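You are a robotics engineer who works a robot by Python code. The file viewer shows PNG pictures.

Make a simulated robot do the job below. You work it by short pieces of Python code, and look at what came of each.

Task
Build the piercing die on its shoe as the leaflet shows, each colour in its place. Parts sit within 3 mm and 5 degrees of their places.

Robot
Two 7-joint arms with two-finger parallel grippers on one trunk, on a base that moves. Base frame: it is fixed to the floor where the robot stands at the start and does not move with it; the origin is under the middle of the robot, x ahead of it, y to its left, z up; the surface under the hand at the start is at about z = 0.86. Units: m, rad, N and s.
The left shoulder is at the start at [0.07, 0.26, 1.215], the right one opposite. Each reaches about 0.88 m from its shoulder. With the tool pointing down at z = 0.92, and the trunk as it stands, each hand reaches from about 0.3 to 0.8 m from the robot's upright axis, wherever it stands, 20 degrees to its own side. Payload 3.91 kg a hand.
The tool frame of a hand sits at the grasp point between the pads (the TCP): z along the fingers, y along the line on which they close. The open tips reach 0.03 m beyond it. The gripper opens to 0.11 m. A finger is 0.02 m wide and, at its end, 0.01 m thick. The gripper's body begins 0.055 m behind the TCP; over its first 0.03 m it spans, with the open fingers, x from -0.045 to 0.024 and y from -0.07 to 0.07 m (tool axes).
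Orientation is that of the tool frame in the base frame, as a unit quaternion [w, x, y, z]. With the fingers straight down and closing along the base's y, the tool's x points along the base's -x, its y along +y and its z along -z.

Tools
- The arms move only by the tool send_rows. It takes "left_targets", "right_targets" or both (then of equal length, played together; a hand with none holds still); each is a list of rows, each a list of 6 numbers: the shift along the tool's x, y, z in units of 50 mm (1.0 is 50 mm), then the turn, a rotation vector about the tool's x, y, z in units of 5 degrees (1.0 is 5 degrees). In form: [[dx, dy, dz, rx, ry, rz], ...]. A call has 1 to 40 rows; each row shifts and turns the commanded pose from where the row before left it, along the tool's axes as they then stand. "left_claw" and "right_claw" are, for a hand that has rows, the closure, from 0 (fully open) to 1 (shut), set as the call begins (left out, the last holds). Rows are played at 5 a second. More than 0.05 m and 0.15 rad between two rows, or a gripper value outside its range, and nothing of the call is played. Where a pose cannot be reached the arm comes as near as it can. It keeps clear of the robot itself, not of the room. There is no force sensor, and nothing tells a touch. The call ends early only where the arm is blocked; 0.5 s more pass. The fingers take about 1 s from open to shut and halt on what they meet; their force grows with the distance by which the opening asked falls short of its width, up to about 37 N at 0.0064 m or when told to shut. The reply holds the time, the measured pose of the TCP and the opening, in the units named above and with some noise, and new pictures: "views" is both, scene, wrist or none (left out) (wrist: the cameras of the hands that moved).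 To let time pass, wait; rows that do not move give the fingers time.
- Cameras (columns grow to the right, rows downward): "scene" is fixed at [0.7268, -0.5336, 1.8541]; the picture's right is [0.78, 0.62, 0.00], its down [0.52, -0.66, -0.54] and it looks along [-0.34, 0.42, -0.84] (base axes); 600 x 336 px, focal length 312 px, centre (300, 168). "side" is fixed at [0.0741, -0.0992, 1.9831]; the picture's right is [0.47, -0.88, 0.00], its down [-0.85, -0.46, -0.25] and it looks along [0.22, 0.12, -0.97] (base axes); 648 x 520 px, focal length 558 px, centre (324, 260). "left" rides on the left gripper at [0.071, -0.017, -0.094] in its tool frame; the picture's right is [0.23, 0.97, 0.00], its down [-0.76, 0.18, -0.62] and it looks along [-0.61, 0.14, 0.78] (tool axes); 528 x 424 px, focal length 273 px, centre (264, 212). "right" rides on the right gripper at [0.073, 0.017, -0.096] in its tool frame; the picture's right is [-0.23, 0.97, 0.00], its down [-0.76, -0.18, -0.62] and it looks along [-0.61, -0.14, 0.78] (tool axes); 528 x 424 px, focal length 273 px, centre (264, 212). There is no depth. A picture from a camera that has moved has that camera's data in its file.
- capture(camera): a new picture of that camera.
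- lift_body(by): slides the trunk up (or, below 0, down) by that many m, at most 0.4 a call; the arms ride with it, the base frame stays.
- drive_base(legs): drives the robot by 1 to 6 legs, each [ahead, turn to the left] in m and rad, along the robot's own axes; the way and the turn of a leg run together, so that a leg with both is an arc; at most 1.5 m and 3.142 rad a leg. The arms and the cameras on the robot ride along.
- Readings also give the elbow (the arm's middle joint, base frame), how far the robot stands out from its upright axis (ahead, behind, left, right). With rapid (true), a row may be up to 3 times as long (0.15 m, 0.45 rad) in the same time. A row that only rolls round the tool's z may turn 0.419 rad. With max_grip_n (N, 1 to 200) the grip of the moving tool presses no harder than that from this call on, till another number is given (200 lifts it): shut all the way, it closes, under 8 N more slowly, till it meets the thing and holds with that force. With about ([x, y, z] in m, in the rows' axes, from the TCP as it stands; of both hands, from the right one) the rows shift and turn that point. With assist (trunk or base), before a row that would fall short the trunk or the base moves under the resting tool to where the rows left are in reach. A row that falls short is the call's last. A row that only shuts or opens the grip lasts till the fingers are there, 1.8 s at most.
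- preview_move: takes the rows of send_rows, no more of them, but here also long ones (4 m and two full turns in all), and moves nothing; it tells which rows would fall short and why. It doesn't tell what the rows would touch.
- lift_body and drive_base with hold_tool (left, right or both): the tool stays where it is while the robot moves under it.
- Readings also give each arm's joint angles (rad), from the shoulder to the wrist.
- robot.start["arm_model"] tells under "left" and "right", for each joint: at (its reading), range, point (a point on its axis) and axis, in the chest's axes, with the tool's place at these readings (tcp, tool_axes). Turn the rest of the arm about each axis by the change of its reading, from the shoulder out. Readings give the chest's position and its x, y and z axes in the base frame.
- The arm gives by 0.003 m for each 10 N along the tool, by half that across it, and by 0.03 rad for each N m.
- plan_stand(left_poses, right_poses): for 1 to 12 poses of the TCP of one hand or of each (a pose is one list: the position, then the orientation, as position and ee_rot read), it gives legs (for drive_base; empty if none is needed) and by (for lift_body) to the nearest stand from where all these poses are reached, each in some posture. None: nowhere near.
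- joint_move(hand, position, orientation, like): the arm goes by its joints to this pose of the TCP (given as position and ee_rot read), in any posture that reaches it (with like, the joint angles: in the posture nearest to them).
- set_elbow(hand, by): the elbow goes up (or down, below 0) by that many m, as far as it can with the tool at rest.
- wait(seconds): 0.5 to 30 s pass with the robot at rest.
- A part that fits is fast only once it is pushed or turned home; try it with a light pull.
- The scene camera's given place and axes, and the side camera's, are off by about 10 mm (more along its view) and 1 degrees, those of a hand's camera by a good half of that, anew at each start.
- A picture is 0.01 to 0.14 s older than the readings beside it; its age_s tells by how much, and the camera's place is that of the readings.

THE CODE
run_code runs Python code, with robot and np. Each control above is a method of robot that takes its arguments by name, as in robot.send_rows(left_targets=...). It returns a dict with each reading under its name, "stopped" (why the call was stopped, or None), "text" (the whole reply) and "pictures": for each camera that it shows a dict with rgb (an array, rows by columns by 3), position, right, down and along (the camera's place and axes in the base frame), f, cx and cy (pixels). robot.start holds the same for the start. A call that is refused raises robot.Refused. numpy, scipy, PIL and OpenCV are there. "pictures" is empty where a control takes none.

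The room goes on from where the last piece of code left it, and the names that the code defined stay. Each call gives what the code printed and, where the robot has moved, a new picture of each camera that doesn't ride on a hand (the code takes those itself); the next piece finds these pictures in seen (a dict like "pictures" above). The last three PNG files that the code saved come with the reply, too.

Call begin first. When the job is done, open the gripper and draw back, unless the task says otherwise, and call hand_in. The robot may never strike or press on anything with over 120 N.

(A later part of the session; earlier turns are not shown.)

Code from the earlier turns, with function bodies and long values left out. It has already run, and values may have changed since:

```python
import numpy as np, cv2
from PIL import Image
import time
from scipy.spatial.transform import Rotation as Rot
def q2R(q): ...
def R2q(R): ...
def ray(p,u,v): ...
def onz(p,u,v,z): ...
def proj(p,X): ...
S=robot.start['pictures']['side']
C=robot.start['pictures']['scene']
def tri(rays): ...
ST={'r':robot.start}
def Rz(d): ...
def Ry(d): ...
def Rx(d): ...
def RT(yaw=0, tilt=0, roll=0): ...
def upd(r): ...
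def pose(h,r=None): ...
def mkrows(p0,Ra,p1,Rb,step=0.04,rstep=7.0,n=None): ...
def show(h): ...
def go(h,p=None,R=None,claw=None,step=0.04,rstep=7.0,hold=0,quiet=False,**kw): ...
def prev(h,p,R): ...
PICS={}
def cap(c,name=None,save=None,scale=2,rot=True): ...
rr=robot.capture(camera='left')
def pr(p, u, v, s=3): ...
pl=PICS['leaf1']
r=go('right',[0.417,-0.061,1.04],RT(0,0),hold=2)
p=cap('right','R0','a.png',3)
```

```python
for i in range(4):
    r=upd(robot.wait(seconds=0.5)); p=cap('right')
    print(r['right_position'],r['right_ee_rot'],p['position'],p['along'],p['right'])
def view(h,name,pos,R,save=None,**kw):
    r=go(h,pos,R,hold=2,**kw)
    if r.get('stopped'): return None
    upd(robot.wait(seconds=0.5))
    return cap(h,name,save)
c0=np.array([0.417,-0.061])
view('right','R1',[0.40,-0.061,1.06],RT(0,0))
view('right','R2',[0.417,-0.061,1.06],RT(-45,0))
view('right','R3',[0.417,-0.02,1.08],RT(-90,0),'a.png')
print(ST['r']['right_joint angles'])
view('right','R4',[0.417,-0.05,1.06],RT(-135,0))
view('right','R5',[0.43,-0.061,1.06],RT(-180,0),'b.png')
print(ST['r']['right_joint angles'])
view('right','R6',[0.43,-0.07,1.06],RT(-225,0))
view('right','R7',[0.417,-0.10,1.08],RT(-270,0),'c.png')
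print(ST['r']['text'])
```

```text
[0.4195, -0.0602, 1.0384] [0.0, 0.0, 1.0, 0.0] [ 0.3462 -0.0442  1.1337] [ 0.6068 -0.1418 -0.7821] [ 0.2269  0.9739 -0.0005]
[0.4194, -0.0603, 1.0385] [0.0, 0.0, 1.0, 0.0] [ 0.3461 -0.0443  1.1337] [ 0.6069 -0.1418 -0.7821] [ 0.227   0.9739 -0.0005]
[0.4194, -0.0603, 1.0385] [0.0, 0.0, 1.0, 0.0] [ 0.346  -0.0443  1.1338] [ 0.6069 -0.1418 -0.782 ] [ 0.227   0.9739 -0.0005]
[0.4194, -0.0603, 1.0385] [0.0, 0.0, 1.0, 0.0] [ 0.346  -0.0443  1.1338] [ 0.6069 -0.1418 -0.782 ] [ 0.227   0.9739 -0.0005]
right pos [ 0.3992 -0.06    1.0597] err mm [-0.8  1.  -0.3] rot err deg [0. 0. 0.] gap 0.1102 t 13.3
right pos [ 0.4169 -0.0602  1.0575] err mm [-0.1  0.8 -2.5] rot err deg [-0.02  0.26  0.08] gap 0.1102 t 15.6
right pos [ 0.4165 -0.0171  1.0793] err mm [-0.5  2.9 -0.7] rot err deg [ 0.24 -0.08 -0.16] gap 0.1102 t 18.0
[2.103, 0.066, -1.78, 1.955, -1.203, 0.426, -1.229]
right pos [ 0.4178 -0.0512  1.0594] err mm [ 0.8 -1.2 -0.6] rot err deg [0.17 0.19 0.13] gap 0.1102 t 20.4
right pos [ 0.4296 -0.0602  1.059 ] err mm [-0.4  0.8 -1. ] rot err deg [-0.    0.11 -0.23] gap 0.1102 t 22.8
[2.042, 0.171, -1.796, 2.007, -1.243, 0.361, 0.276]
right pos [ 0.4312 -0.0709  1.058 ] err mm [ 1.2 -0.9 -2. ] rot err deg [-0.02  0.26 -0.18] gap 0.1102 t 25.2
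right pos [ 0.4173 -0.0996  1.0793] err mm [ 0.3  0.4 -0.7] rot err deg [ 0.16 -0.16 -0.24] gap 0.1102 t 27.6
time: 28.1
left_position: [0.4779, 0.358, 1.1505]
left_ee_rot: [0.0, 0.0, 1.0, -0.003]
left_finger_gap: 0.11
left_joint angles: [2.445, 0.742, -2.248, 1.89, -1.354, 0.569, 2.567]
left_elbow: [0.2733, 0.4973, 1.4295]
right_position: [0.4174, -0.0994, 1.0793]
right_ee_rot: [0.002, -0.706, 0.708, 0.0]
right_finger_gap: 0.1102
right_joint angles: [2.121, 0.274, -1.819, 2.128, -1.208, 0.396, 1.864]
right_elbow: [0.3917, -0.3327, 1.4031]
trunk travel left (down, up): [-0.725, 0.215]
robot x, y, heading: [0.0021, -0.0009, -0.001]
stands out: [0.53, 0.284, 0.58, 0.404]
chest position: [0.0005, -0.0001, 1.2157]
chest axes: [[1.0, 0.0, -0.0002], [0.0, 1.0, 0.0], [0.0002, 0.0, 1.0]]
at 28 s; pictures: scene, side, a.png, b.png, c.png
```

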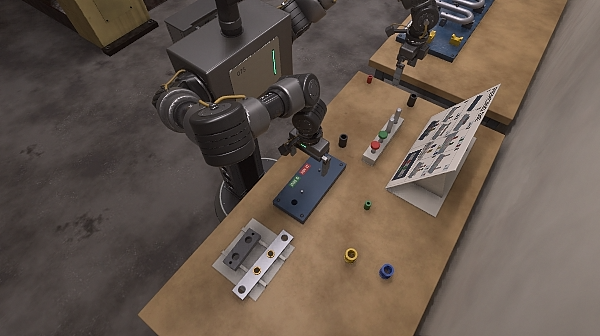

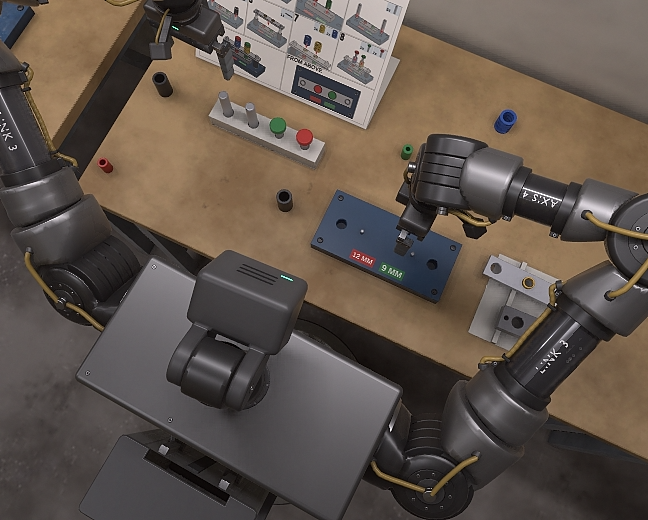

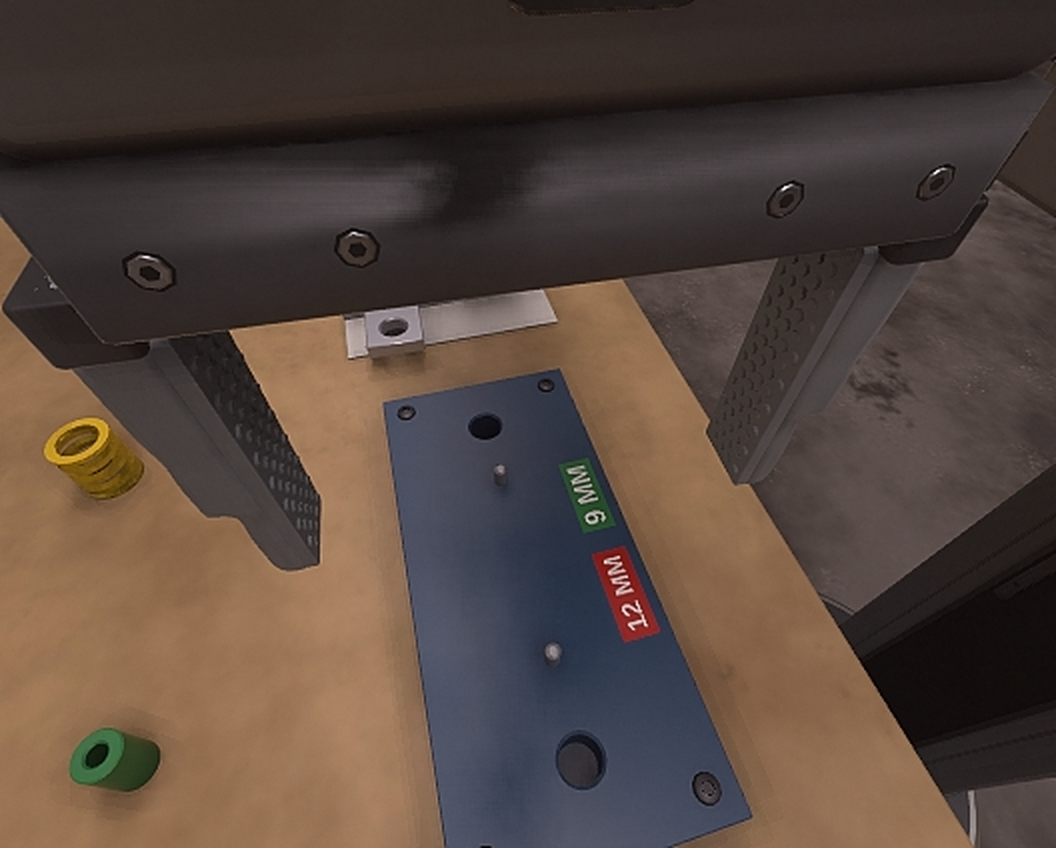

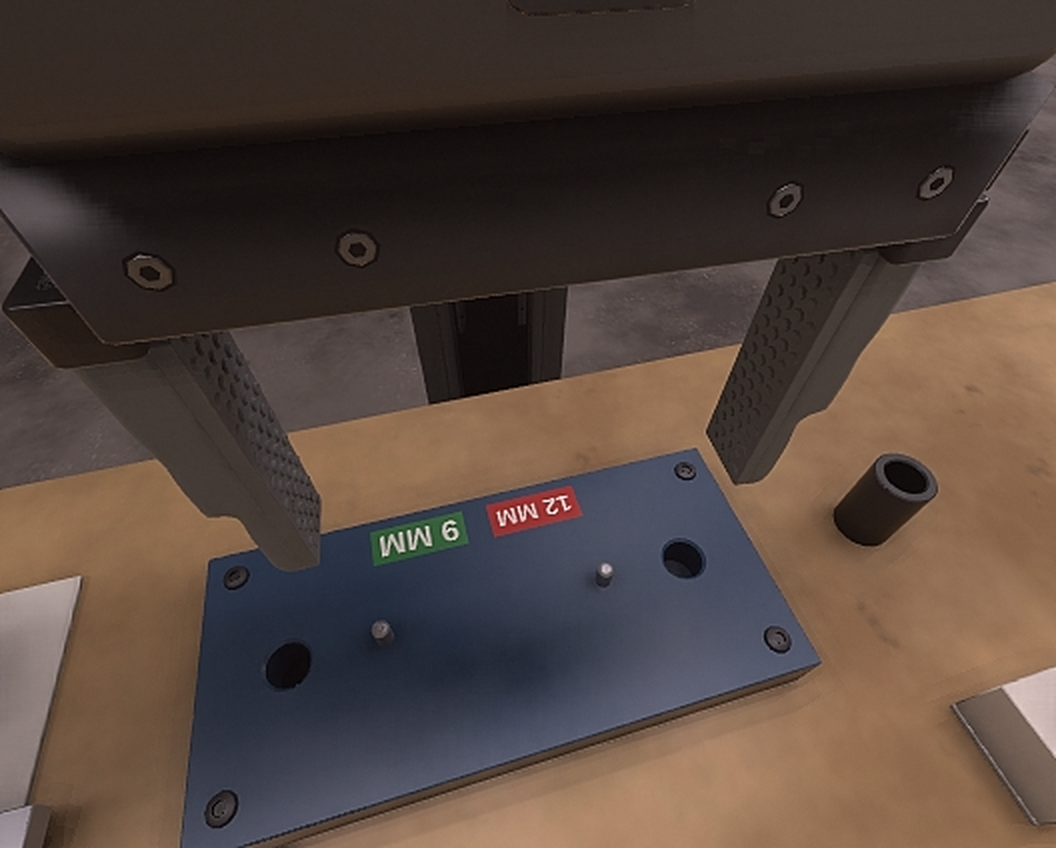

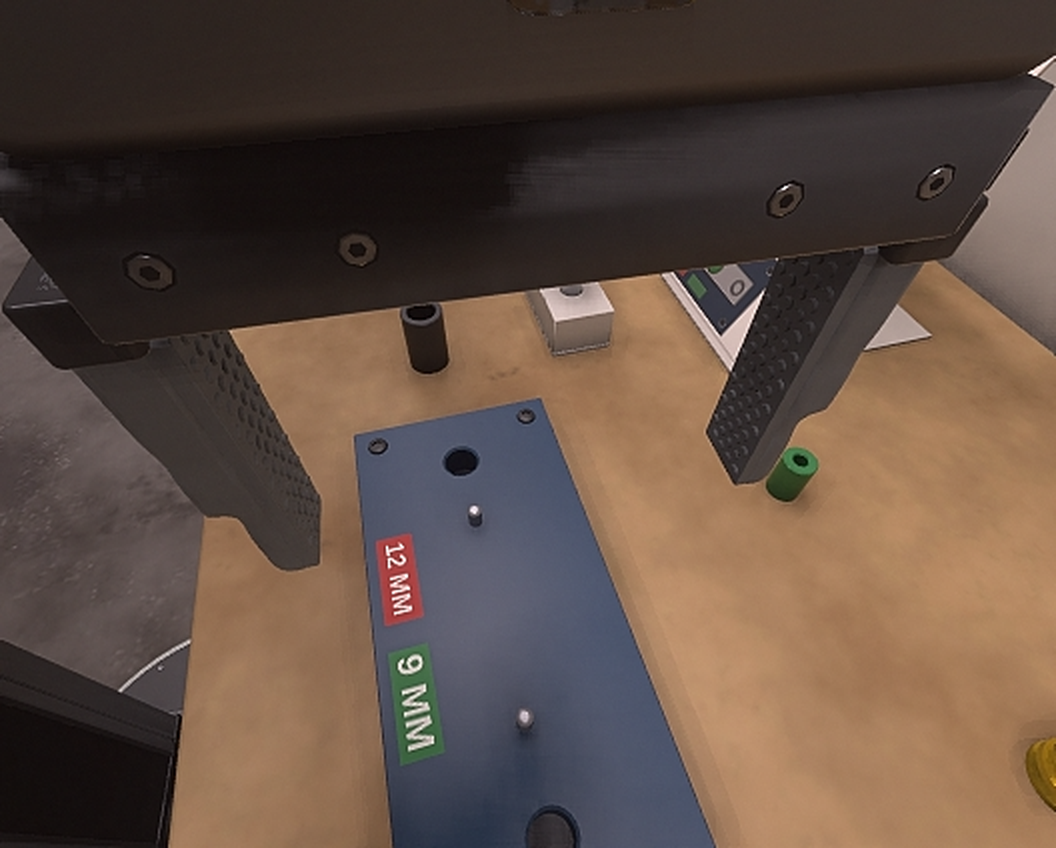

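```python
view('right','R8',[0.417,-0.07,1.0],RT(-270,0))
view('right','R9',[0.417,-0.11,1.0],RT(-270,25))
view('right','R10',[0.44,-0.061,1.0],RT(-180,0))
view('right','R11',[0.417,-0.04,1.02],RT(-180,0,20))
view('right','R12',[0.417,-0.09,1.02],RT(-180,0,-20))
view('right','R13',[0.417,-0.05,1.0],RT(-90,0))
view('right','R14',[0.417,-0.05,1.04],RT(-90,-15))
view('right','R15',[0.36,-0.061,1.02],RT(-10,20))
view('right','R16',[0.40,-0.061,0.98],RT(-10,0))
print(ST['r']['text'])
import pickle
pickle.dump(PICS,open('pics.pkl','wb'))
# nominal mounts
for h in ['right','left']:
    ts=[];Rs=[]
    for k,p in PICS.items():
        if p['cam']==h:
            Rc=np.array([p['right'],p['down'],p['along']]).T
            ts.append(p['tR'].T@(p['position']-p['tp'])); Rs.append(p['tR'].T@Rc)
    print(h,np.mean(ts,0),np.std(ts,0)); print(np.mean(Rs,0),np.std(Rs,0).max())
```

```text
right pos [ 0.4158 -0.0684  0.9987] err mm [-1.2  1.6 -1.3] rot err deg [-0.08 -0.24 -0.16] gap 0.1102 t 29.4
right pos [ 0.4174 -0.1106  0.9982] err mm [ 0.4 -0.6 -1.8] rot err deg [ 0.07 -0.06 -0.1 ] gap 0.1102 t 31.5
right pos [ 0.4398 -0.0612  0.9971] err mm [-0.2 -0.2 -2.9] rot err deg [ 0.11 -0.34 -0.11] gap 0.1102 t 35.4
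right pos [ 0.4169 -0.04    1.017 ] err mm [-0.1  0.  -3. ] rot err deg [ 0.19  0.07 -0.25] gap 0.1102 t 37.1
right pos [ 0.4164 -0.0904  1.0181] err mm [-0.6 -0.4 -1.9] rot err deg [ 0.04  0.13 -0.09] gap 0.1102 t 39.7
right pos [ 0.4163 -0.0496  0.9993] err mm [-0.7  0.4 -0.7] rot err deg [-0.    0.16  0.16] gap 0.1102 t 43.5
right pos [ 0.4143 -0.049   1.039 ] err mm [-2.7  1.  -1. ] rot err deg [ 0.19 -0.08 -0.01] gap 0.1102 t 45.3
right pos [ 0.3596 -0.061   1.0178] err mm [-0.4  0.  -2.2] rot err deg [-0.01  0.11  0.21] gap 0.1102 t 48.9
right pos [ 0.4003 -0.0597  0.9785] err mm [ 0.3  1.3 -1.5] rot err deg [ 0.22 -0.13  0.13] gap 0.1102 t 50.7
time: 51.2
left_position: [0.4769, 0.3576, 1.1508]
left_ee_rot: [0.0, 0.0, 1.0, -0.003]
left_finger_gap: 0.11
left_joint angles: [2.445, 0.742, -2.248, 1.892, -1.354, 0.569, 2.567]
left_elbow: [0.2719, 0.4995, 1.431]
right_position: [0.4005, -0.0598, 0.9785]
right_ee_rot: [0.002, 0.086, 0.996, 0.002]
right_finger_gap: 0.1102
right_joint angles: [2.04, 0.07, -2.072, 2.133, -0.939, 0.164, -2.543]
right_elbow: [0.415, -0.2598, 1.3737]
trunk travel left (down, up): [-0.725, 0.215]
robot x, y, heading: [0.0021, -0.0009, -0.001]
stands out: [0.53, 0.284, 0.58, 0.34]
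chest position: [-0.0009, -0.0008, 1.216]
chest axes: [[1.0, 0.0, 0.0], [0.0, 1.0, -0.0002], [0.0, 0.0002, 1.0]]
right [ 0.0728  0.0169 -0.0954] [0.0009 0.0009 0.0007]
[[-0.2271 -0.7617 -0.6068]
 [ 0.9739 -0.1773 -0.1419]
 [ 0.0005 -0.6231  0.7821]] 0.001602933944473979
left [ 0.0718 -0.0166 -0.094 ] [0.0004 0.0007 0.0009]
[[ 0.2279 -0.7614 -0.6069]
 [ 0.9737  0.1787  0.1413]
 [ 0.0008 -0.6231  0.7821]] 0.0012814934470675875
at 51 s; pictures: scene, side
```

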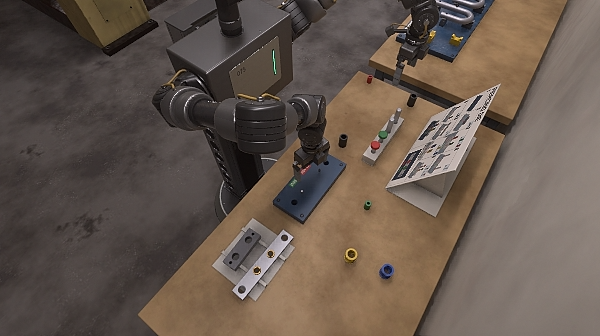

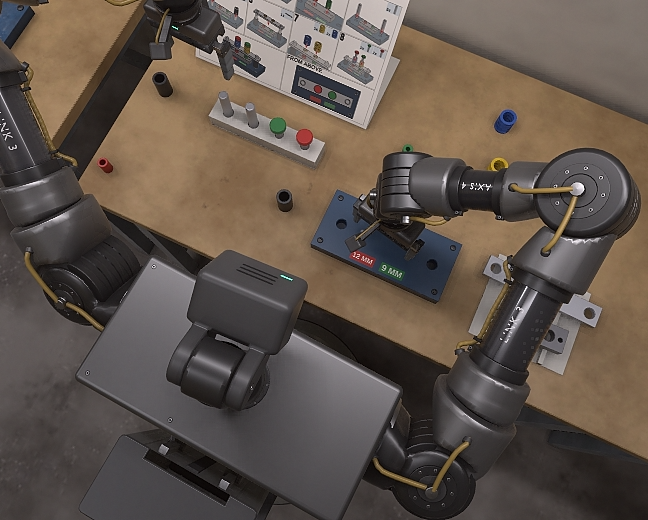

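```python
cm={'R0':[0.417,-0.061,1.04],'R1':[0.40,-0.061,1.06],'R2':[0.417,-0.061,1.06],'R3':[0.417,-0.02,1.08],'R4':[0.417,-0.05,1.06],'R5':[0.43,-0.061,1.06],'R6':[0.43,-0.07,1.06],'R7':[0.417,-0.10,1.08],'R8':[0.417,-0.07,1.0],'R9':[0.417,-0.11,1.0],'R10':[0.44,-0.061,1.0],'R11':[0.417,-0.04,1.02],'R12':[0.417,-0.09,1.02],'R13':[0.417,-0.05,1.0],'R14':[0.417,-0.05,1.04],'R15':[0.36,-0.061,1.02],'R16':[0.40,-0.061,0.98]}
t=np.array([0.0728,0.0169,-0.0954])
for k,c in cm.items():
    p=PICS[k]
    print(k,np.round((p['tp']-c)*1000,1),np.round((p['position']-p['tR']@t-c)*1000,1), np.round(1000*p['tR'].T@(p['position']-p['tp']),1))
def ortho(p,x0,x1,y0,y1,z,res=0.0004):
    # picture with +x up, +y left
    xs=np.arange(x1,x0,-res); ys=np.arange(y1,y0,-res)
    X=np.stack([np.repeat(xs[:,None],len(ys),1),np.repeat(ys[None],len(xs),0),np.full((len(xs),len(ys)),z)],-1)
    uv=proj(p,X.reshape(-1,3)).reshape(len(xs),len(ys),2).astype(np.float32)
    return cv2.remap(p['rgb'],uv[...,0]-0.5,uv[...,1]-0.5,cv2.INTER_CUBIC)
ims=[ortho(PICS[k],0.34,0.50,-0.21,0.09,0.88,0.0006) for k in list(cm)[:15]]
Image.fromarray(np.vstack([np.hstack(ims[i:i+3]) for i in range(0,15,3)])).save('a.png')
```

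```text
R0 [ 2.8  0.8 -1.7] [ 2.3 -0.1 -1.9] [ 73.3  16.  -95.2]
R1 [-0.6  1.  -0.5] [-0.2  0.4 -0.8] [ 72.4  16.3 -95.1]
R2 [-0.2  0.7 -2.6] [ 0.2  0.7 -2.1] [ 72.5  17.1 -95.9]
R3 [-0.4  2.7 -0.8] [ 0.   1.8 -0.3] [ 71.9  17.3 -95.9]
R4 [ 0.7 -0.8 -0.6] [-1.4  0.4 -1.4] [ 72.1  14.6 -94.6]
R5 [-0.4  0.6 -1.1] [-0.3 -0.7 -2.5] [ 72.9  18.2 -94. ]
R6 [ 1.2 -0.7 -2. ] [-0.2 -0.8 -1.8] [ 71.9  18.  -95.6]
R7 [ 0.4  0.6 -0.7] [ 0.4  1.2 -1.4] [ 72.2  16.9 -94.7]
R8 [-1.   1.8 -1.1] [-1.5  1.1 -0.2] [ 73.5  17.4 -96.3]
R9 [ 0.5 -0.3 -1.7] [-1.  -0.8 -1.8] [ 73.2  18.4 -95.6]
R10 [-0.3 -0.2 -2.9] [-0.7  0.7 -3.1] [ 72.3  16.  -95.2]
R11 [-0.4  0.5 -2.9] [-2.5  1.  -1.7] [ 70.7  16.8 -96.7]
R12 [-0.6 -0.1 -1.9] [-0.1 -0.6 -1.3] [ 73.3  17.2 -96.2]
R13 [-0.8  0.6 -0.7] [-0.7  0.6 -0.8] [ 72.8  17.  -95.3]
R14 [-2.7  0.6 -1.1] [-2.6  1.1 -1. ] [ 73.3  17.  -95.4]
R15 [-0.5  0.1 -2.3] [-2.7 -0.4 -2.7] [ 74.9  16.  -95.8]
R16 [ 0.5  1.2 -1.5] [-0.9  0.9 -1.9] [ 74.1  16.4 -95. ]
at 51 s; pictures: a.png
```

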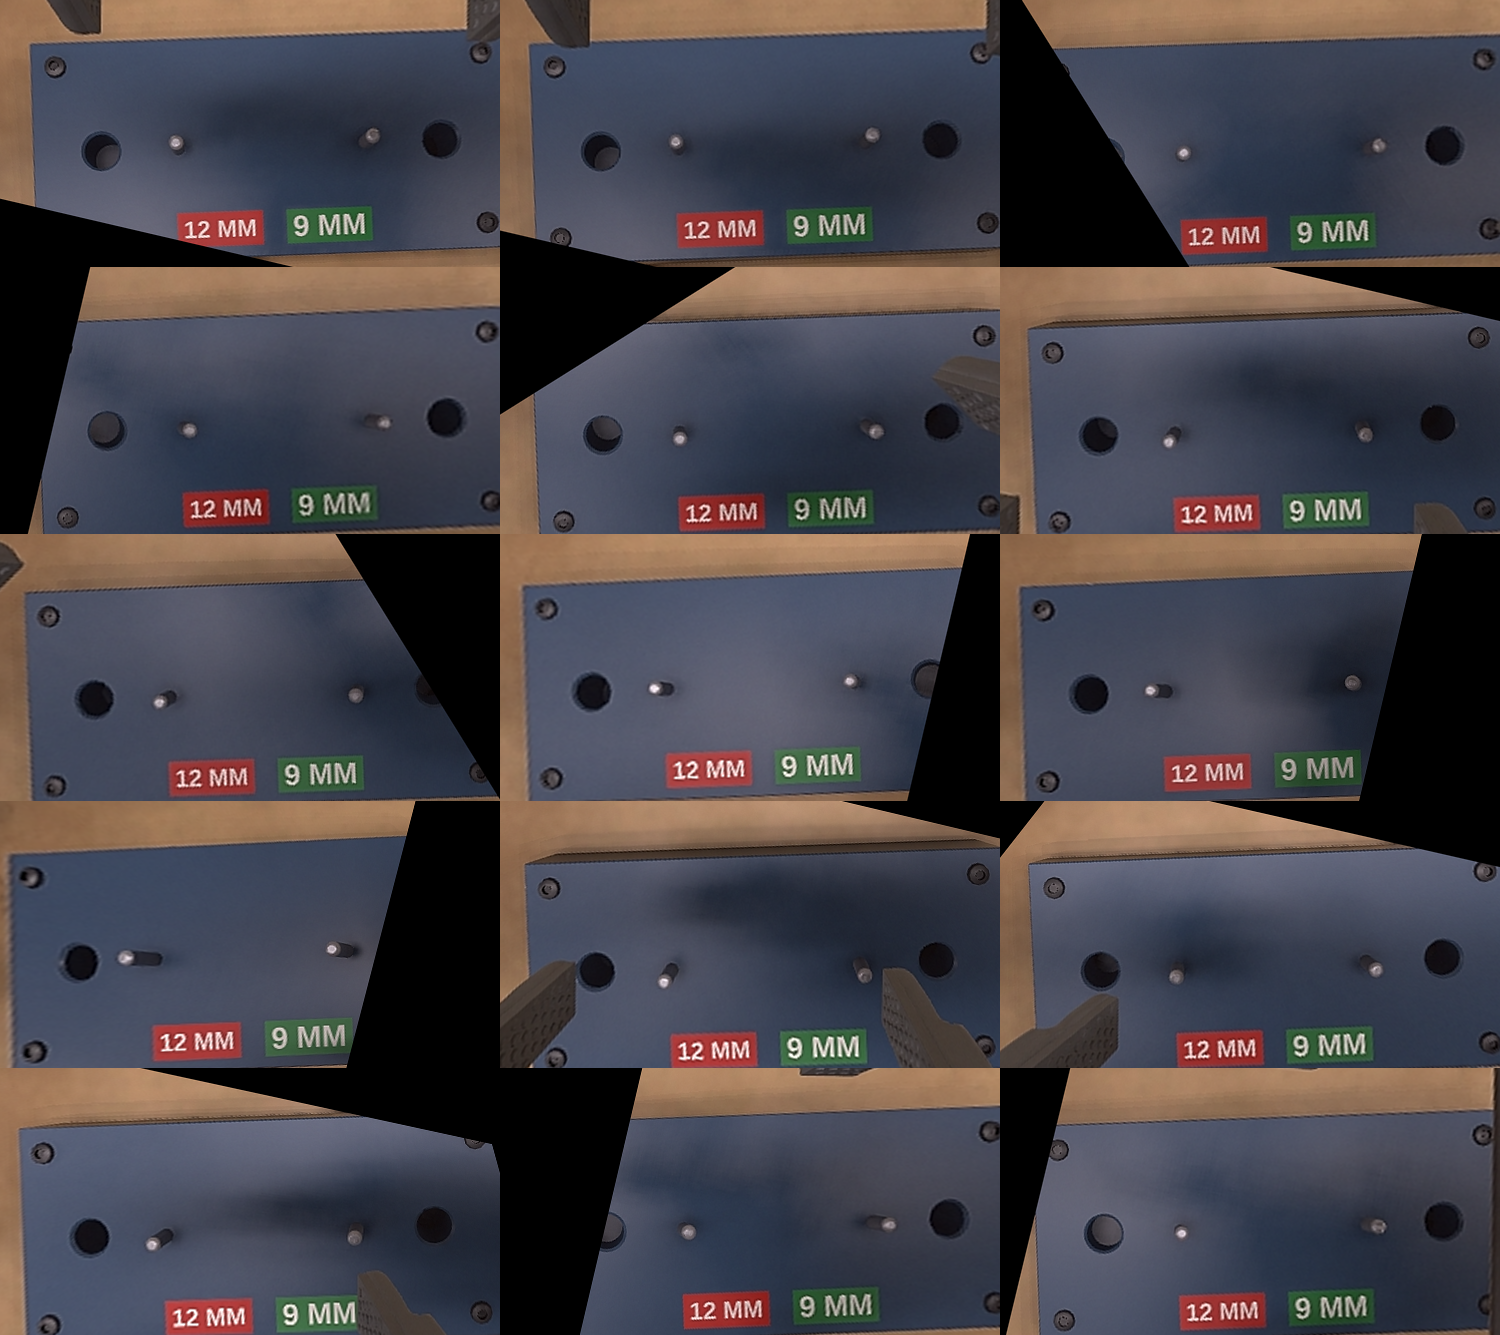

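```python
from scipy.optimize import least_squares
from scipy import ndimage as ndi
def Rc_of(p): 
    R=np.array([p['right'],p['down'],p['along']]).T
    U,_,Vt=np.linalg.svd(R); return U@Vt
def feats(p):
    res=0.0005; x0,x1,y0,y1=0.33,0.51,-0.23,0.10
    im=ortho(p,x0,x1,y0,y1,0.88,res).astype(float)
    r,g,b=im[...,0],im[...,1],im[...,2]
    out={}
    valid=ndi.binary_erosion(im.sum(-1)>0,iterations=4)
    for n,m in dict(red=(r>1.7*g)&(r>1.6*b)&(r>70),green=(g>1.25*r)&(g>1.15*b)&(g>40)).items():
        m[:int((x1-0.395)/res)]=False
        m=ndi.binary_fill_holes(ndi.binary_closing(m,iterations=3)); L,k=ndi.label(m)
        if k==0: continue
        sz=ndi.sum(m,L,range(1,k+1)); i=np.argmax(sz)+1
        mm=L==i
        if sz[i-1]<3000 or not valid[mm].all(): continue
        c=ndi.center_of_mass(mm); out[n]=proj(p,[x1-c[0]*res,y1-c[1]*res,0.88])
    return out
obs=[(k,n,uv) for k in cm for n,uv in feats(PICS[k]).items()]
print(len(obs))
def corr(p,m,pv=None):
    # m: mount correction (dt in camera axes, rotvec in camera axes)
    R=Rc_of(p); pos=np.array(p['position'],float)
    if pv is not None:
        pos=pos+pv[:3]; R=Rot.from_rotvec(pv[3:6]).as_matrix()@R
    pos=pos+R@m[:3]; R=R@Rot.from_rotvec(m[3:6]).as_matrix()
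    q=dict(p); q.update(position=pos,right=R[:,0],down=R[:,1],along=R[:,2]); return q
def f(x):
    P={'red':[x[6],x[7],x[10]],'green':[x[8],x[9],x[10]]}
    return np.concatenate([proj(corr(PICS[k],x[:6]),P[n])-uv for k,n,uv in obs]+[x[:3]/0.01])
s=least_squares(f,[0,0,0,0,0,0,.36,-.04,.36,-.11,.88],x_scale=0.001)
print(s.x,np.degrees(s.x[3:6]),np.std(s.fun))
M={'right':s.x[:6].copy()}
ims=[ortho(corr(PICS[k],M['right']),0.33,0.51,-0.23,0.10,s.x[10],0.0003) for k in ['R1','R5']]
Image.fromarray(np.vstack(ims)).save('a.png')
```

```text
30
[ 0.0002 -0.0015 -0.008  -0.0071  0.0029 -0.0077  0.357  -0.041   0.3602 -0.1055  0.8889] [-0.4067  0.1651 -0.4425] 0.8549304027359363
at 51 s; pictures: a.png
```

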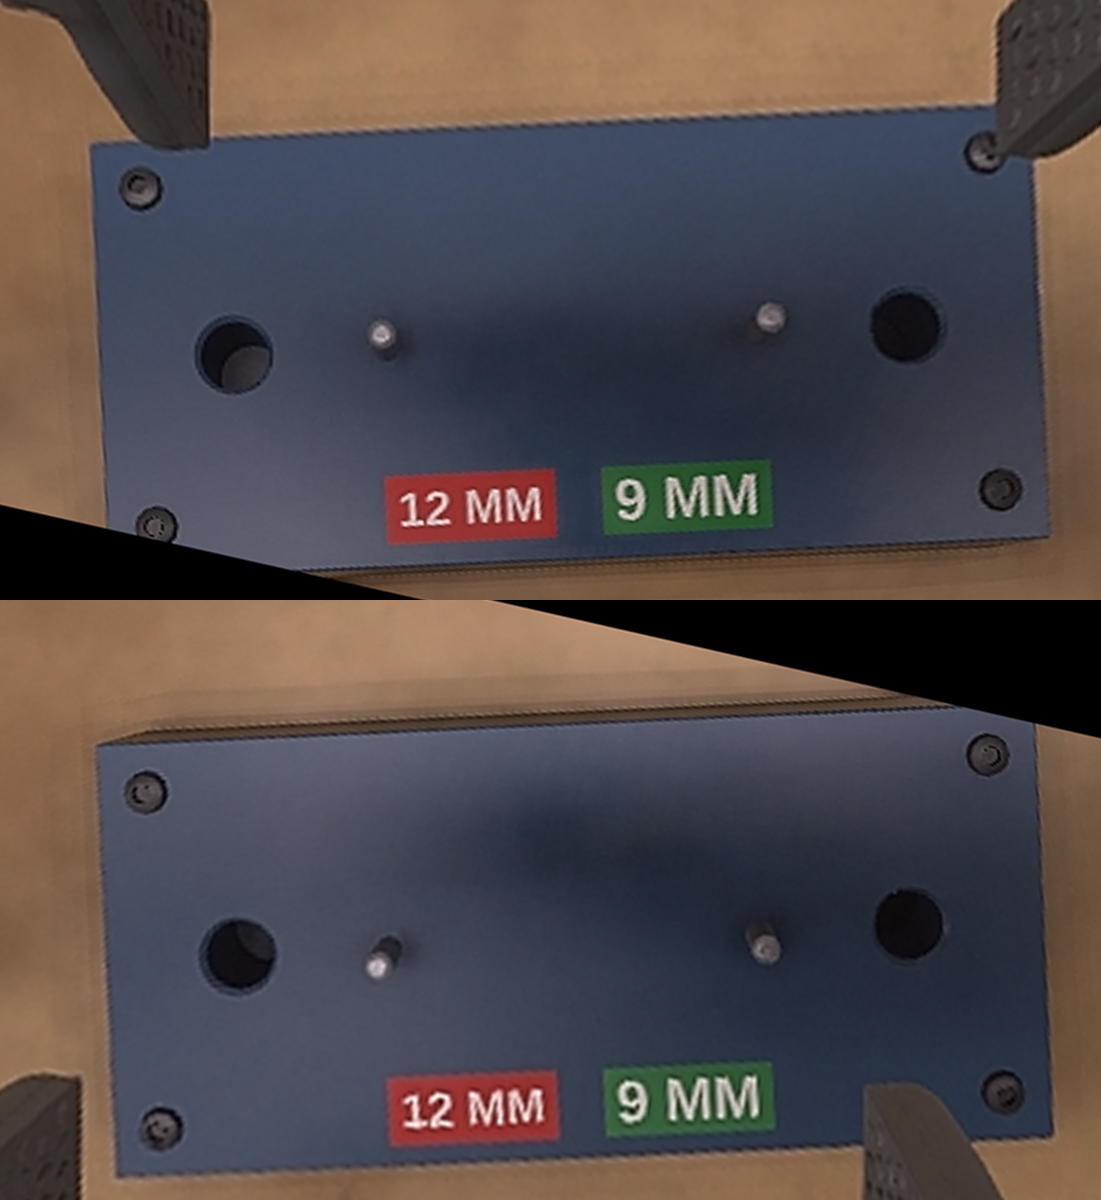

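```python
def samp(img,uv):
    sh=uv.shape[:-1]
    return np.stack([ndi.map_coordinates(img[...,c],[uv[...,1].ravel()-0.5,uv[...,0].ravel()-0.5],order=1,mode='nearest').reshape(sh) for c in range(3)],-1)
CH={'blue':lambda c:(c[...,2]-c[...,0])/(c.sum(-1)+30)*300,'red':lambda c:(c[...,0]-c[...,2])/(c.sum(-1)+30)*300,
    'green':lambda c:(c[...,1]-c[...,2])/(c.sum(-1)+30)*300,'lum':lambda c:c.mean(-1),'dark':lambda c:-c.mean(-1),
    'grn2':lambda c:(c[...,1]-c[...,0])/(c.sum(-1)+30)*300,'red2':lambda c:(c[...,0]-c[...,1])/(c.sum(-1)+30)*300,
    'rgb':None}
def gripmask(p,margin=3):
    # True where the gripper hides the scene
    h=p['cam']; m=np.zeros((424,528),np.uint8)
    poly=BODY[h]; cv2.fillPoly(m,[np.array(poly,np.int32)],1)
    q=toolcam(h); g=p['gap']/2
    for s in(-1,1):
        pts=[[x,s*(g+y),z] for x in(-0.011,0.011) for (y,z) in [(-0.001,0.031),(0.011,0.031),(0.02,0.0),(0.026,-0.05),(-0.001,-0.05)]]
        hull=cv2.convexHull(proj(q,pts).astype(np.int32)); cv2.fillPoly(m,[hull],1)
    return cv2.dilate(m,np.ones((2*margin+1,2*margin+1),np.uint8))>0
BODY={'right':[(0,338),(40,305),(472,252),(500,238),(528,262),(528,424),(0,424)],'left':[(0,262),(28,218),(60,215),(90,230),(460,286),(528,340),(528,424),(0,424)]}
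NOM={}
for h in ['right','left']:
    ts=[p['tR'].T@(p['position']-p['tp']) for p in PICS.values() if p['cam']==h]
    Rs=Rot.from_matrix([p['tR'].T@Rc_of(p) for p in PICS.values() if p['cam']==h]).mean().as_matrix()
    NOM[h]=(np.mean(ts,0),Rs)
M['left']=np.zeros(6)
def toolcam(h,m=None):
    t,R=NOM[h]; return corr(dict(position=t,right=R[:,0],down=R[:,1],along=R[:,2],f=273.,cx=264.,cy=212.),M[h] if m is None else m)
def measure(p,q,X,Nn,ch,w=3.0,thr=4,mask=None):
    """X points, Nn outward 3D normals (inside has the higher channel value). returns idx, uv_edge, n2d"""
    uv=proj(q,X[0]); t2=proj(q,X[0]+X[1]*1e-4)-uv; t2/=np.linalg.norm(t2,axis=1,keepdims=True)+1e-12
    n=np.stack([t2[:,1],-t2[:,0]],1); o=proj(q,X[0]+Nn*1e-4)-uv; n*=np.sign((n*o).sum(1))[:,None]
    ss=np.arange(-w-1.5,w+1.51,0.25)
    img=p['rgb'].astype(float)
    prof=np.mean([samp(img,uv[:,None]+ss[None,:,None]*n[:,None]+k*t2[:,None]) for k in(-0.7,0,0.7)],0)
    if ch=='rgb':
        g=np.linalg.norm(ndi.gaussian_filter1d(prof,2,axis=1,order=1),axis=2)*4/1.7
    else: g=-ndi.gaussian_filter1d(CH[ch](prof),2,axis=1,order=1)*4
    gi=g.copy(); gi[:,:6]=-1e9; gi[:,-6:]=-1e9
    j=gi.argmax(1); ar=np.arange(len(j))
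    a,b,c=g[ar,j-1],g[ar,j],g[ar,j+1]
    off=ss[j]+0.25*np.clip(0.5*(a-c)/(a-2*b+c-1e-9),-1,1)
    e=uv+off[:,None]*n
    H,W=img.shape[:2]
    ok=(b>thr)&(b>=a)&(b>=c)&(uv[:,0]>4)&(uv[:,0]<W-4)&(uv[:,1]>4)&(uv[:,1]<H-4)&((X[0]-q['position'])@q['along']>0.02)
    if mask is not None: ok&=~mask[np.clip(uv[:,1].astype(int),0,H-1),np.clip(uv[:,0].astype(int),0,W-1)]
    return np.where(ok)[0],e[ok],n[ok]
def rect(cx,cy,a,b,z,n=(12,24),sides='0123'):
    P=[];T=[];N=[]
    for k,(sx,sy) in enumerate([(1,0),(-1,0),(0,1),(0,-1)]):
        if str(k) not in sides: continue
        m=n[1] if sx else n[0]
        for t in np.linspace(-0.88,0.88,m):
            P.append([cx+sx*a,cy+t*b,z] if sx else [cx+t*a,cy+sy*b,z]); T.append([0,1,0] if sx else [1,0,0]); N.append([sx,sy,0])
    return np.array(P,float),np.array(T,float),np.array(N,float)
def circ(cx,cy,r,z,n=24,a0=0,a1=360):
    a=np.radians(np.linspace(a0,a1,n,endpoint=(a1-a0)<360)); N=np.stack([np.cos(a),np.sin(a),0*a],1)
    return np.array([cx,cy,z])+r*N,np.stack([-np.sin(a),np.cos(a),0*a],1),N
def xf(c,R,t): return c[0]@R.T+t,c[1]@R.T,c[2]@R.T
def shoe_model(s):
    x,y,z,yaw,a,b,lx,ly,la,lb,hh,hr=s
    L=[(rect(0,0,a,b,0,(16,36)),'blue'),(rect(lx,ly,la,lb,0,(5,10)),'red'),(rect(lx,-ly,la,lb,0,(5,10)),'green'),(circ(0,hh,hr,0),'dark'),(circ(0,-hh,hr,0),'dark')]
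    return [(xf(c,Rz(np.degrees(yaw)),np.array([x,y,z])),ch) for c,ch in L]
SH=np.array([0.4077,-0.0725,0.8889,np.radians(2.45),0.065,0.1405,-0.049,0.0323,0.010,0.0255,0.101,0.010])
def draw(p,q,model,scale=3,meas=None,crop=None,rot=True):
    im=np.array(Image.fromarray(p['rgb']).resize((p['rgb'].shape[1]*scale,p['rgb'].shape[0]*scale),Image.BICUBIC))
    for c,ch in model:
        for u in proj(q,c[0]):
            if np.all(np.abs(u)<2000): cv2.circle(im,(int(round(u[0]*scale*8-4)),int(round(u[1]*scale*8-4))),10,(255,255,0),-1,cv2.LINE_AA,3)
    if meas:
        for m in meas:
            for u in m[1]: cv2.circle(im,(int(round(u[0]*scale*8-4)),int(round(u[1]*scale*8-4))),8,(255,0,255),-1,cv2.LINE_AA,3)
    if crop: im=im[crop[2]*scale:crop[3]*scale,crop[0]*scale:crop[1]*scale]
    return im[::-1,::-1].copy() if rot else im
def calib(keys,h,SH,fixshoe=False,iters=(3,2,1.5),PV=None):
    m=M[h].copy(); PV=np.zeros((len(keys),6)) if PV is None else PV; SH=SH.copy()
    masks=[gripmask(PICS[k]) for k in keys]
    for w in iters:
        mod=shoe_model(SH)
        ME=[[measure(PICS[k],corr(PICS[k],m,PV[i]),c[:2],c[2],ch,w,mask=masks[i]) for c,ch in mod] for i,k in enumerate(keys)]
        S0=SH.copy()
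        def f(x):
            mod=shoe_model(S0 if fixshoe else x[6:18]); pv=x[18:].reshape(-1,6); out=[]
            for i,k in enumerate(keys):
                q=corr(PICS[k],x[:6],pv[i])
                for (c,ch),(idx,e,n) in zip(mod,ME[i]):
                    if len(idx):
                        d=((proj(q,c[0][idx])-e)*n).sum(1)/0.25
                        out.append(np.sign(d)*np.sqrt(2*np.log1p(d*d/2))*0.5)
            out+=[(pv[:,:3]/0.0007).ravel(),(pv[:,3:]/0.0006).ravel(),x[:3]/0.007,(x[6:18]-S0)/0.1]
            return np.concatenate(out)
        s=least_squares(f,np.r_[m,SH,PV.ravel()],x_scale=0.001,max_nfev=15)
        m=s.x[:6];PV=s.x[18:].reshape(-1,6)
        if not fixshoe: SH=s.x[6:18]
        cov=np.linalg.inv(s.jac.T@s.jac)
        print('m',m[:3]*1000,np.degrees(m[3:]),'rms',np.std(s.fun),len(s.fun))
    print('sd',np.sqrt(np.diag(cov))[:9]*1000); print('shoe',SH*1000,np.degrees(SH[3]))
    return m,SH,PV,ME
keysR=list(cm)
t0=time.time()
m,SH,PVR,ME=calib(keysR,'right',SH); M['right']=m
print(time.time()-t0); print(np.c_[PVR[:,:3]*1000,np.degrees(PVR[:,3:])].round(2))
i=16;p=PICS[keysR[i]]
im=draw(p,corr(p,m,PVR[i]),shoe_model(SH),3,ME[i]); mk=cv2.resize(gripmask(p).astype(np.uint8),None,fx=3,fy=3)[::-1,::-1]>0
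im[mk]=(im[mk]*0.6+np.array([0,40,80])).astype(np.uint8)
Image.fromarray(im).save('a.png')
```

```text
m [ 0.0584 -3.3042 -4.9912] [-0.6568  0.3424 -0.9327] rms 0.5086549899201731 3042
m [-0.1058 -3.5137 -4.7503] [-0.6856  0.4283 -1.0768] rms 0.5157808282846977 3079
m [-0.1385 -3.5318 -4.7131] [-0.6864  0.4427 -1.0981] rms 0.49154854114806673 3042
sd [0.4092 0.6789 1.3033 0.5267 2.1294 2.2975 0.1846 0.1902 1.0139]
shoe [407.7928 -71.2192 888.7246  57.2119  64.3438 138.9915 -48.2137  32.0845  10.1907  25.2681  99.0012  10.3843] 3.2780024810619617
65.81881046295166
[[-1.12  0.6   0.68 -0.   -0.   -0.01]
 [-0.35  0.29 -0.63 -0.01  0.   -0.01]
 [ 0.42  0.46  0.59 -0.   -0.01  0.02]
 [ 0.02  0.34 -0.23  0.    0.    0.01]
 [-0.13 -0.34 -0.49 -0.01 -0.   -0.  ]
 [-0.09  0.42  0.05 -0.   -0.01 -0.01]
 [ 0.29  0.31  0.29  0.   -0.   -0.01]
 [-0.42 -0.83  0.64 -0.    0.01 -0.02]
 [ 0.97 -0.08  0.03 -0.01 -0.01 -0.02]
 [ 1.02 -0.36  0.52 -0.01 -0.01 -0.02]
 [-0.15 -0.28  0.06  0.01 -0.02  0.04]
 [ 0.21 -0.09 -0.86 -0.02 -0.02  0.02]
 [-1.26  0.1  -1.62  0.   -0.   -0.02]
 [-0.42 -0.17 -0.39 -0.01  0.01  0.02]
 [ 0.68 -0.26 -0.62 -0.01 -0.01  0.01]
 [ 0.65  0.15  0.84 -0.   -0.05 -0.  ]
 [-0.3  -0.26  1.14  0.   -0.02  0.01]]
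at 51 s; pictures: a.png
```

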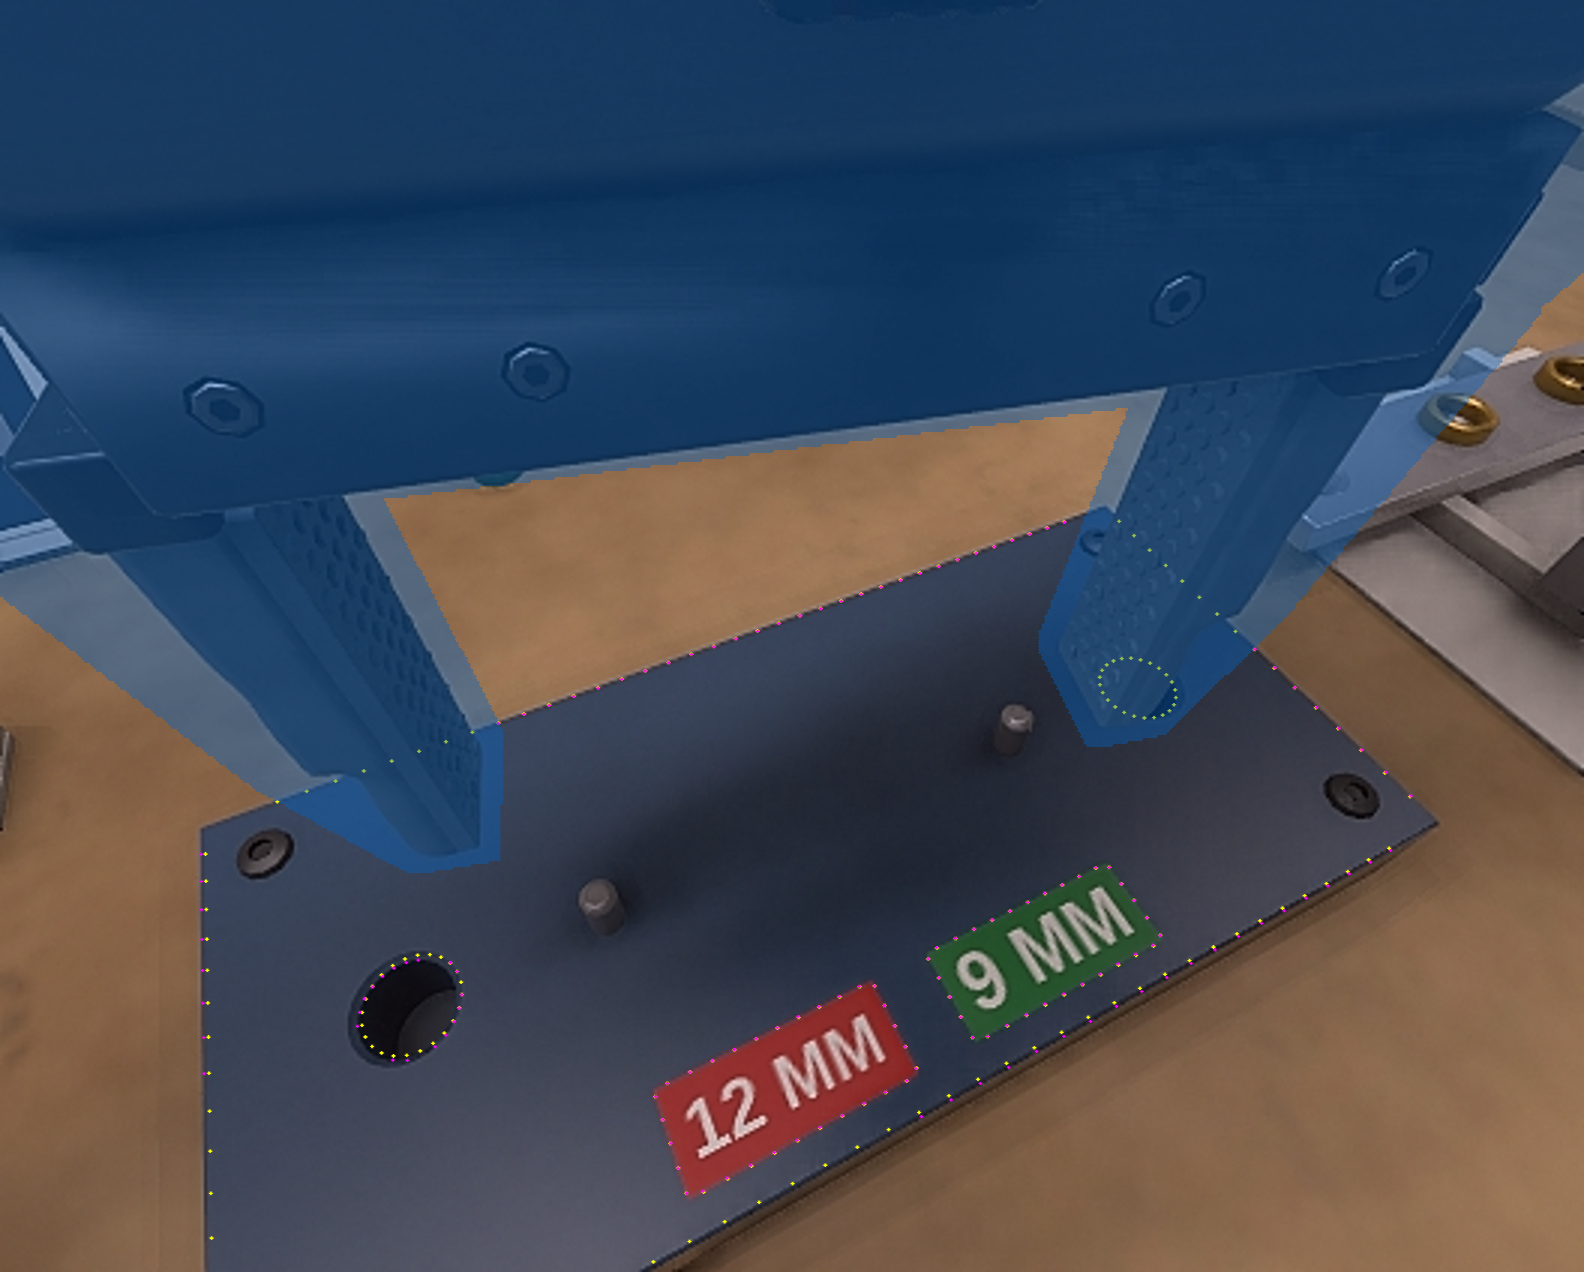

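```python
def shoe_model(s):
    x,y,z,yaw,a,b,lx,ly,la,lb,hh,hr,hd=s[:13]
    L=[(rect(0,0,a,b,0,(16,36)),'blue'),(rect(lx,ly,la,lb,0,(5,10)),'red'),(rect(lx,-ly,la,lb,0,(5,10)),'green'),(circ(0,hh,hr,-hd),'dark'),(circ(0,-hh,hr,-hd),'dark')]
    return [(xf(c,Rz(np.degrees(yaw)),np.array([x,y,z])),ch) for c,ch in L]
SH=np.r_[SH[:12],0.002]
def rob(d,s=0.25):
    d=d/s; return np.sign(d)*np.sqrt(2*np.log1p(d*d/2))*0.5
def gn(f,x0,groups=None,it=8,eps=1e-6):
    x=np.array(x0,float)
    for k in range(it):
        r,w=f(x); J=np.zeros((len(r),len(x)))
        for j in range(len(x)):
            d=np.zeros(len(x)); d[j]=eps; J[:,j]=(f(x+d)[0]-r)/eps
        dx=np.linalg.lstsq(J*w[:,None],-r*w,rcond=None)[0]; x+=dx
        if np.abs(dx).max()<2e-6: break
    return x,J*w[:,None]
def calib(keys,h,SH,fixshoe=False,iters=(3,2,1.5,1.5),PV=None,intr=False):
    m=M[h].copy(); PV=np.zeros((len(keys),6)) if PV is None else PV.copy(); SH=SH.copy(); K=np.zeros(3)
    masks=[gripmask(PICS[k]) for k in keys]; ns=len(SH); G=6+ns+3
    def cam(k,m,pv,K):
        q=corr(PICS[k],m,pv); q['f']=273*(1+K[0]); q['cx']=264+273*K[1]; q['cy']=212+273*K[2]; return q
    for w in iters:
        mod=shoe_model(SH)
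        ME=[[measure(PICS[k],cam(k,m,PV[i],K),c[:2],c[2],ch,w,mask=masks[i]) for c,ch in mod] for i,k in enumerate(keys)]
        def resv(i,g,pv,mod):
            q=cam(keys[i],g[:6],pv,g[-3:])
            return np.concatenate([((proj(q,c[0][idx])-e)*n).sum(1) for (c,ch),(idx,e,n) in zip(mod,ME[i]) if len(idx)])
        for it in range(5):
            g=np.r_[m,SH,K]; E=np.eye(G)*1e-6
            mod=shoe_model(SH); mods=[shoe_model((g+e)[6:6+ns]) for e in E]
            N=G+6*len(keys); H=np.zeros((N,N)); b=np.zeros(N); allr=[]
            for i in range(len(keys)):
                r=resv(i,g,PV[i],mod); allr.append(r)
                J=np.stack([(resv(i,g+E[j],PV[i],mods[j])-r)/1e-6 for j in range(G)]+[(resv(i,g,PV[i]+e,mod)-r)/1e-6 for e in np.eye(6)*1e-6],1)
                wt=1/(1+(r/0.35)**2)/0.5**2
                ix=np.r_[np.arange(G),G+6*i+np.arange(6)]
                H[np.ix_(ix,ix)]+=J.T@(J*wt[:,None]); b[ix]-=J.T@(r*wt)
            sd=np.r_[[0.007]*3,[0.03]*3,[1e-7 if fixshoe else 0.1]*ns,[0.02 if intr else 1e-7]*3,np.tile([0.0007]*3+[0.0005]*3,len(keys))]
            x0=np.r_[m,np.zeros(ns),K,PV.ravel()]
            H+=np.diag(1/sd**2); b-=x0/sd**2
            dx=np.linalg.solve(H,b); m=m+dx[:6]; SH=SH+dx[6:6+ns]; K=K+dx[G-3:G]; PV=PV+dx[G:].reshape(-1,6)
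        ar=np.concatenate(allr)
        print('m',m[:3]*1000,np.degrees(m[3:]),'K',K*273,'mad',np.median(np.abs(ar))*1.48,len(ar))
    cov=np.linalg.inv(H)
    print('sd',np.sqrt(np.diag(cov))[:9]*1000); print('shoe',SH*1000,np.degrees(SH[3]))
    return m,SH,PV,ME
t0=time.time()
m1,SH1,PV1,ME=calib(keysR,'right',SH,PV=PVR,intr=True)
m,SH,PVR,ME=calib(keysR,'right',SH,PV=PVR); M['right']=m
print(time.time()-t0)
mod=shoe_model(SH)
for i in range(len(keysR)):
    q=corr(PICS[keysR[i]],m,PVR[i]); idx,e,n=ME[i][0]; d=((proj(q,mod[0][0][0][idx])-e)*n).sum(1)
    side=np.digitize(idx,[36,72,88])
    print(keysR[i],[round(float(np.median(d[side==s])),2) if (side==s).any() else None for s in range(4)],(PVR[i,:3]*1000).round(1),np.degrees(PVR[i,3:]).round(2))
i=16;p=PICS[keysR[i]]
Image.fromarray(draw(p,corr(p,m,PVR[i]),shoe_model(SH),4,None,crop=(120,0,500,200))).save('a.png')
```

```text
m [ 0.2799 -3.06   -4.0823] [-0.608   0.3959 -1.0494] K [-2.2497  0.3228 -0.3408] mad 0.24441518082988026 3011
m [ 0.4597 -3.0698 -3.9914] [-0.6547  0.3596 -1.0175] K [-2.4083  0.3884 -0.1471] mad 0.24490137770920103 3005
m [ 0.5562 -3.0761 -3.8953] [-0.6704  0.3429 -1.0082] K [-2.3964  0.4237 -0.0715] mad 0.23702477270467742 2955
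m [ 0.6151 -3.0358 -3.8423] [-0.6738  0.3351 -1.0125] K [-2.3911  0.4373 -0.0125] mad 0.2297086362857523 2958
sd [0.3801 0.6838 1.3005 1.6585 1.9144 2.063  0.183  0.1896 1.0064]
shoe [407.6396 -71.203  888.9401  54.3768  64.6142 139.69   -48.3695  32.1834  10.2476  25.3446 100.2594  10.3406   1.2719] 3.11556367593803
m [ 0.2622 -3.5898 -4.5475] [-0.6809  0.3244 -1.0075] K [-0.  0.  0.] mad 0.2519057955447889 3011
m [ 0.3737 -3.6419 -4.5036] [-0.6936  0.2901 -0.9794] K [-0.  0.  0.] mad 0.2546062847853522 3003
m [ 0.4233 -3.6791 -4.377 ] [-0.7018  0.2762 -0.9704] K [-0.  0.  0.] mad 0.25108946015184863 2963
m [ 0.4574 -3.6512 -4.3245] [-0.6988  0.2701 -0.9726] K [-0.  0.  0.] mad 0.2475102088365704 2957
sd [0.3713 0.6718 1.2952 0.4852 1.8823 2.0217 0.1825 0.1885 1.006 ]
shoe [407.6724 -71.1329 888.9012  53.6602  64.2352 138.7885 -48.0435  32.0043  10.17    25.2048  99.5437  10.2559   1.1128] 3.0745042200109296
11.994136333465576
R0 [0.18, -0.19, -0.22, 0.03] [-1.4  0.6  0.9] [ 0.   -0.   -0.01]
R1 [0.05, -0.33, -0.15, 0.1] [-0.7  0.4 -0.5] [-0.  0. -0.]
R2 [0.08, -0.03, None, 0.03] [0.3 0.5 0.5] [ 0.   -0.01  0.01]
R3 [0.07, 0.26, -1.09, 0.04] [ 0.1  0.2 -0.4] [ 0.   -0.    0.01]
R4 [-0.1, 0.19, 0.0, 0.45] [-0.1 -0.2 -0.4] [-0.01 -0.   -0.  ]
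R5 [-0.21, 0.01, 0.14, 0.12] [-0.   0.4  0.2] [-0.   -0.01 -0.01]
R6 [0.02, 0.2, 0.06, None] [0.2 0.4 0.2] [ 0.    0.   -0.01]
R7 [-0.02, -0.02, 0.03, None] [-0.6 -0.7  0.6] [-0.    0.01 -0.01]
R8 [0.05, -0.01, -0.06, None] [ 1.  -0.1  0.1] [-0.01 -0.01 -0.01]
R9 [0.06, 0.01, -0.03, None] [ 1.1 -0.4  0.6] [-0.01 -0.01 -0.01]
R10 [-0.24, 0.04, 0.5, 0.19] [-0.1 -0.3  0.2] [ 0.   -0.01  0.03]
R11 [-0.18, 0.13, -0.08, 0.42] [ 0.2  0.  -0.8] [-0.02 -0.01  0.01]
R12 [-0.33, 0.12, 0.28, -0.03] [-1.1  0.  -1.5] [ 0.01 -0.   -0.01]
R13 [0.03, 0.23, None, 0.11] [-0.5 -0.3 -0.4] [-0.    0.    0.02]
R14 [0.05, 0.27, -0.41, None] [ 0.8 -0.2 -0.6] [-0.   -0.01  0.  ]
R15 [0.37, -1.54, -0.28, 0.1] [0.8 0.1 0.8] [ 0.   -0.04 -0.01]
R16 [0.15, -0.47, -0.19, 0.05] [ 0.1 -0.5  0.6] [-0.02 -0.01 -0.  ]
Traceback (most recent call last):
  File "code12", line 58, in <module>
    Image.fromarray(draw(p,corr(p,m,PVR[i]),shoe_model(SH),4,None,crop=(120,0,500,200))).save('a.png')
    ~~~~~~~~~~~~~~~~~~~~~~~~~~~~~~~~~~~~~~~~~~~~~~~~~~~~~~~~~~~~~~~~~~~~~~~~~~~~~~~~~~~~~~~~~^^^^^^^^^
ValueError: cannot write empty image
at 51 s; pictures: none, as the robot has not moved
```

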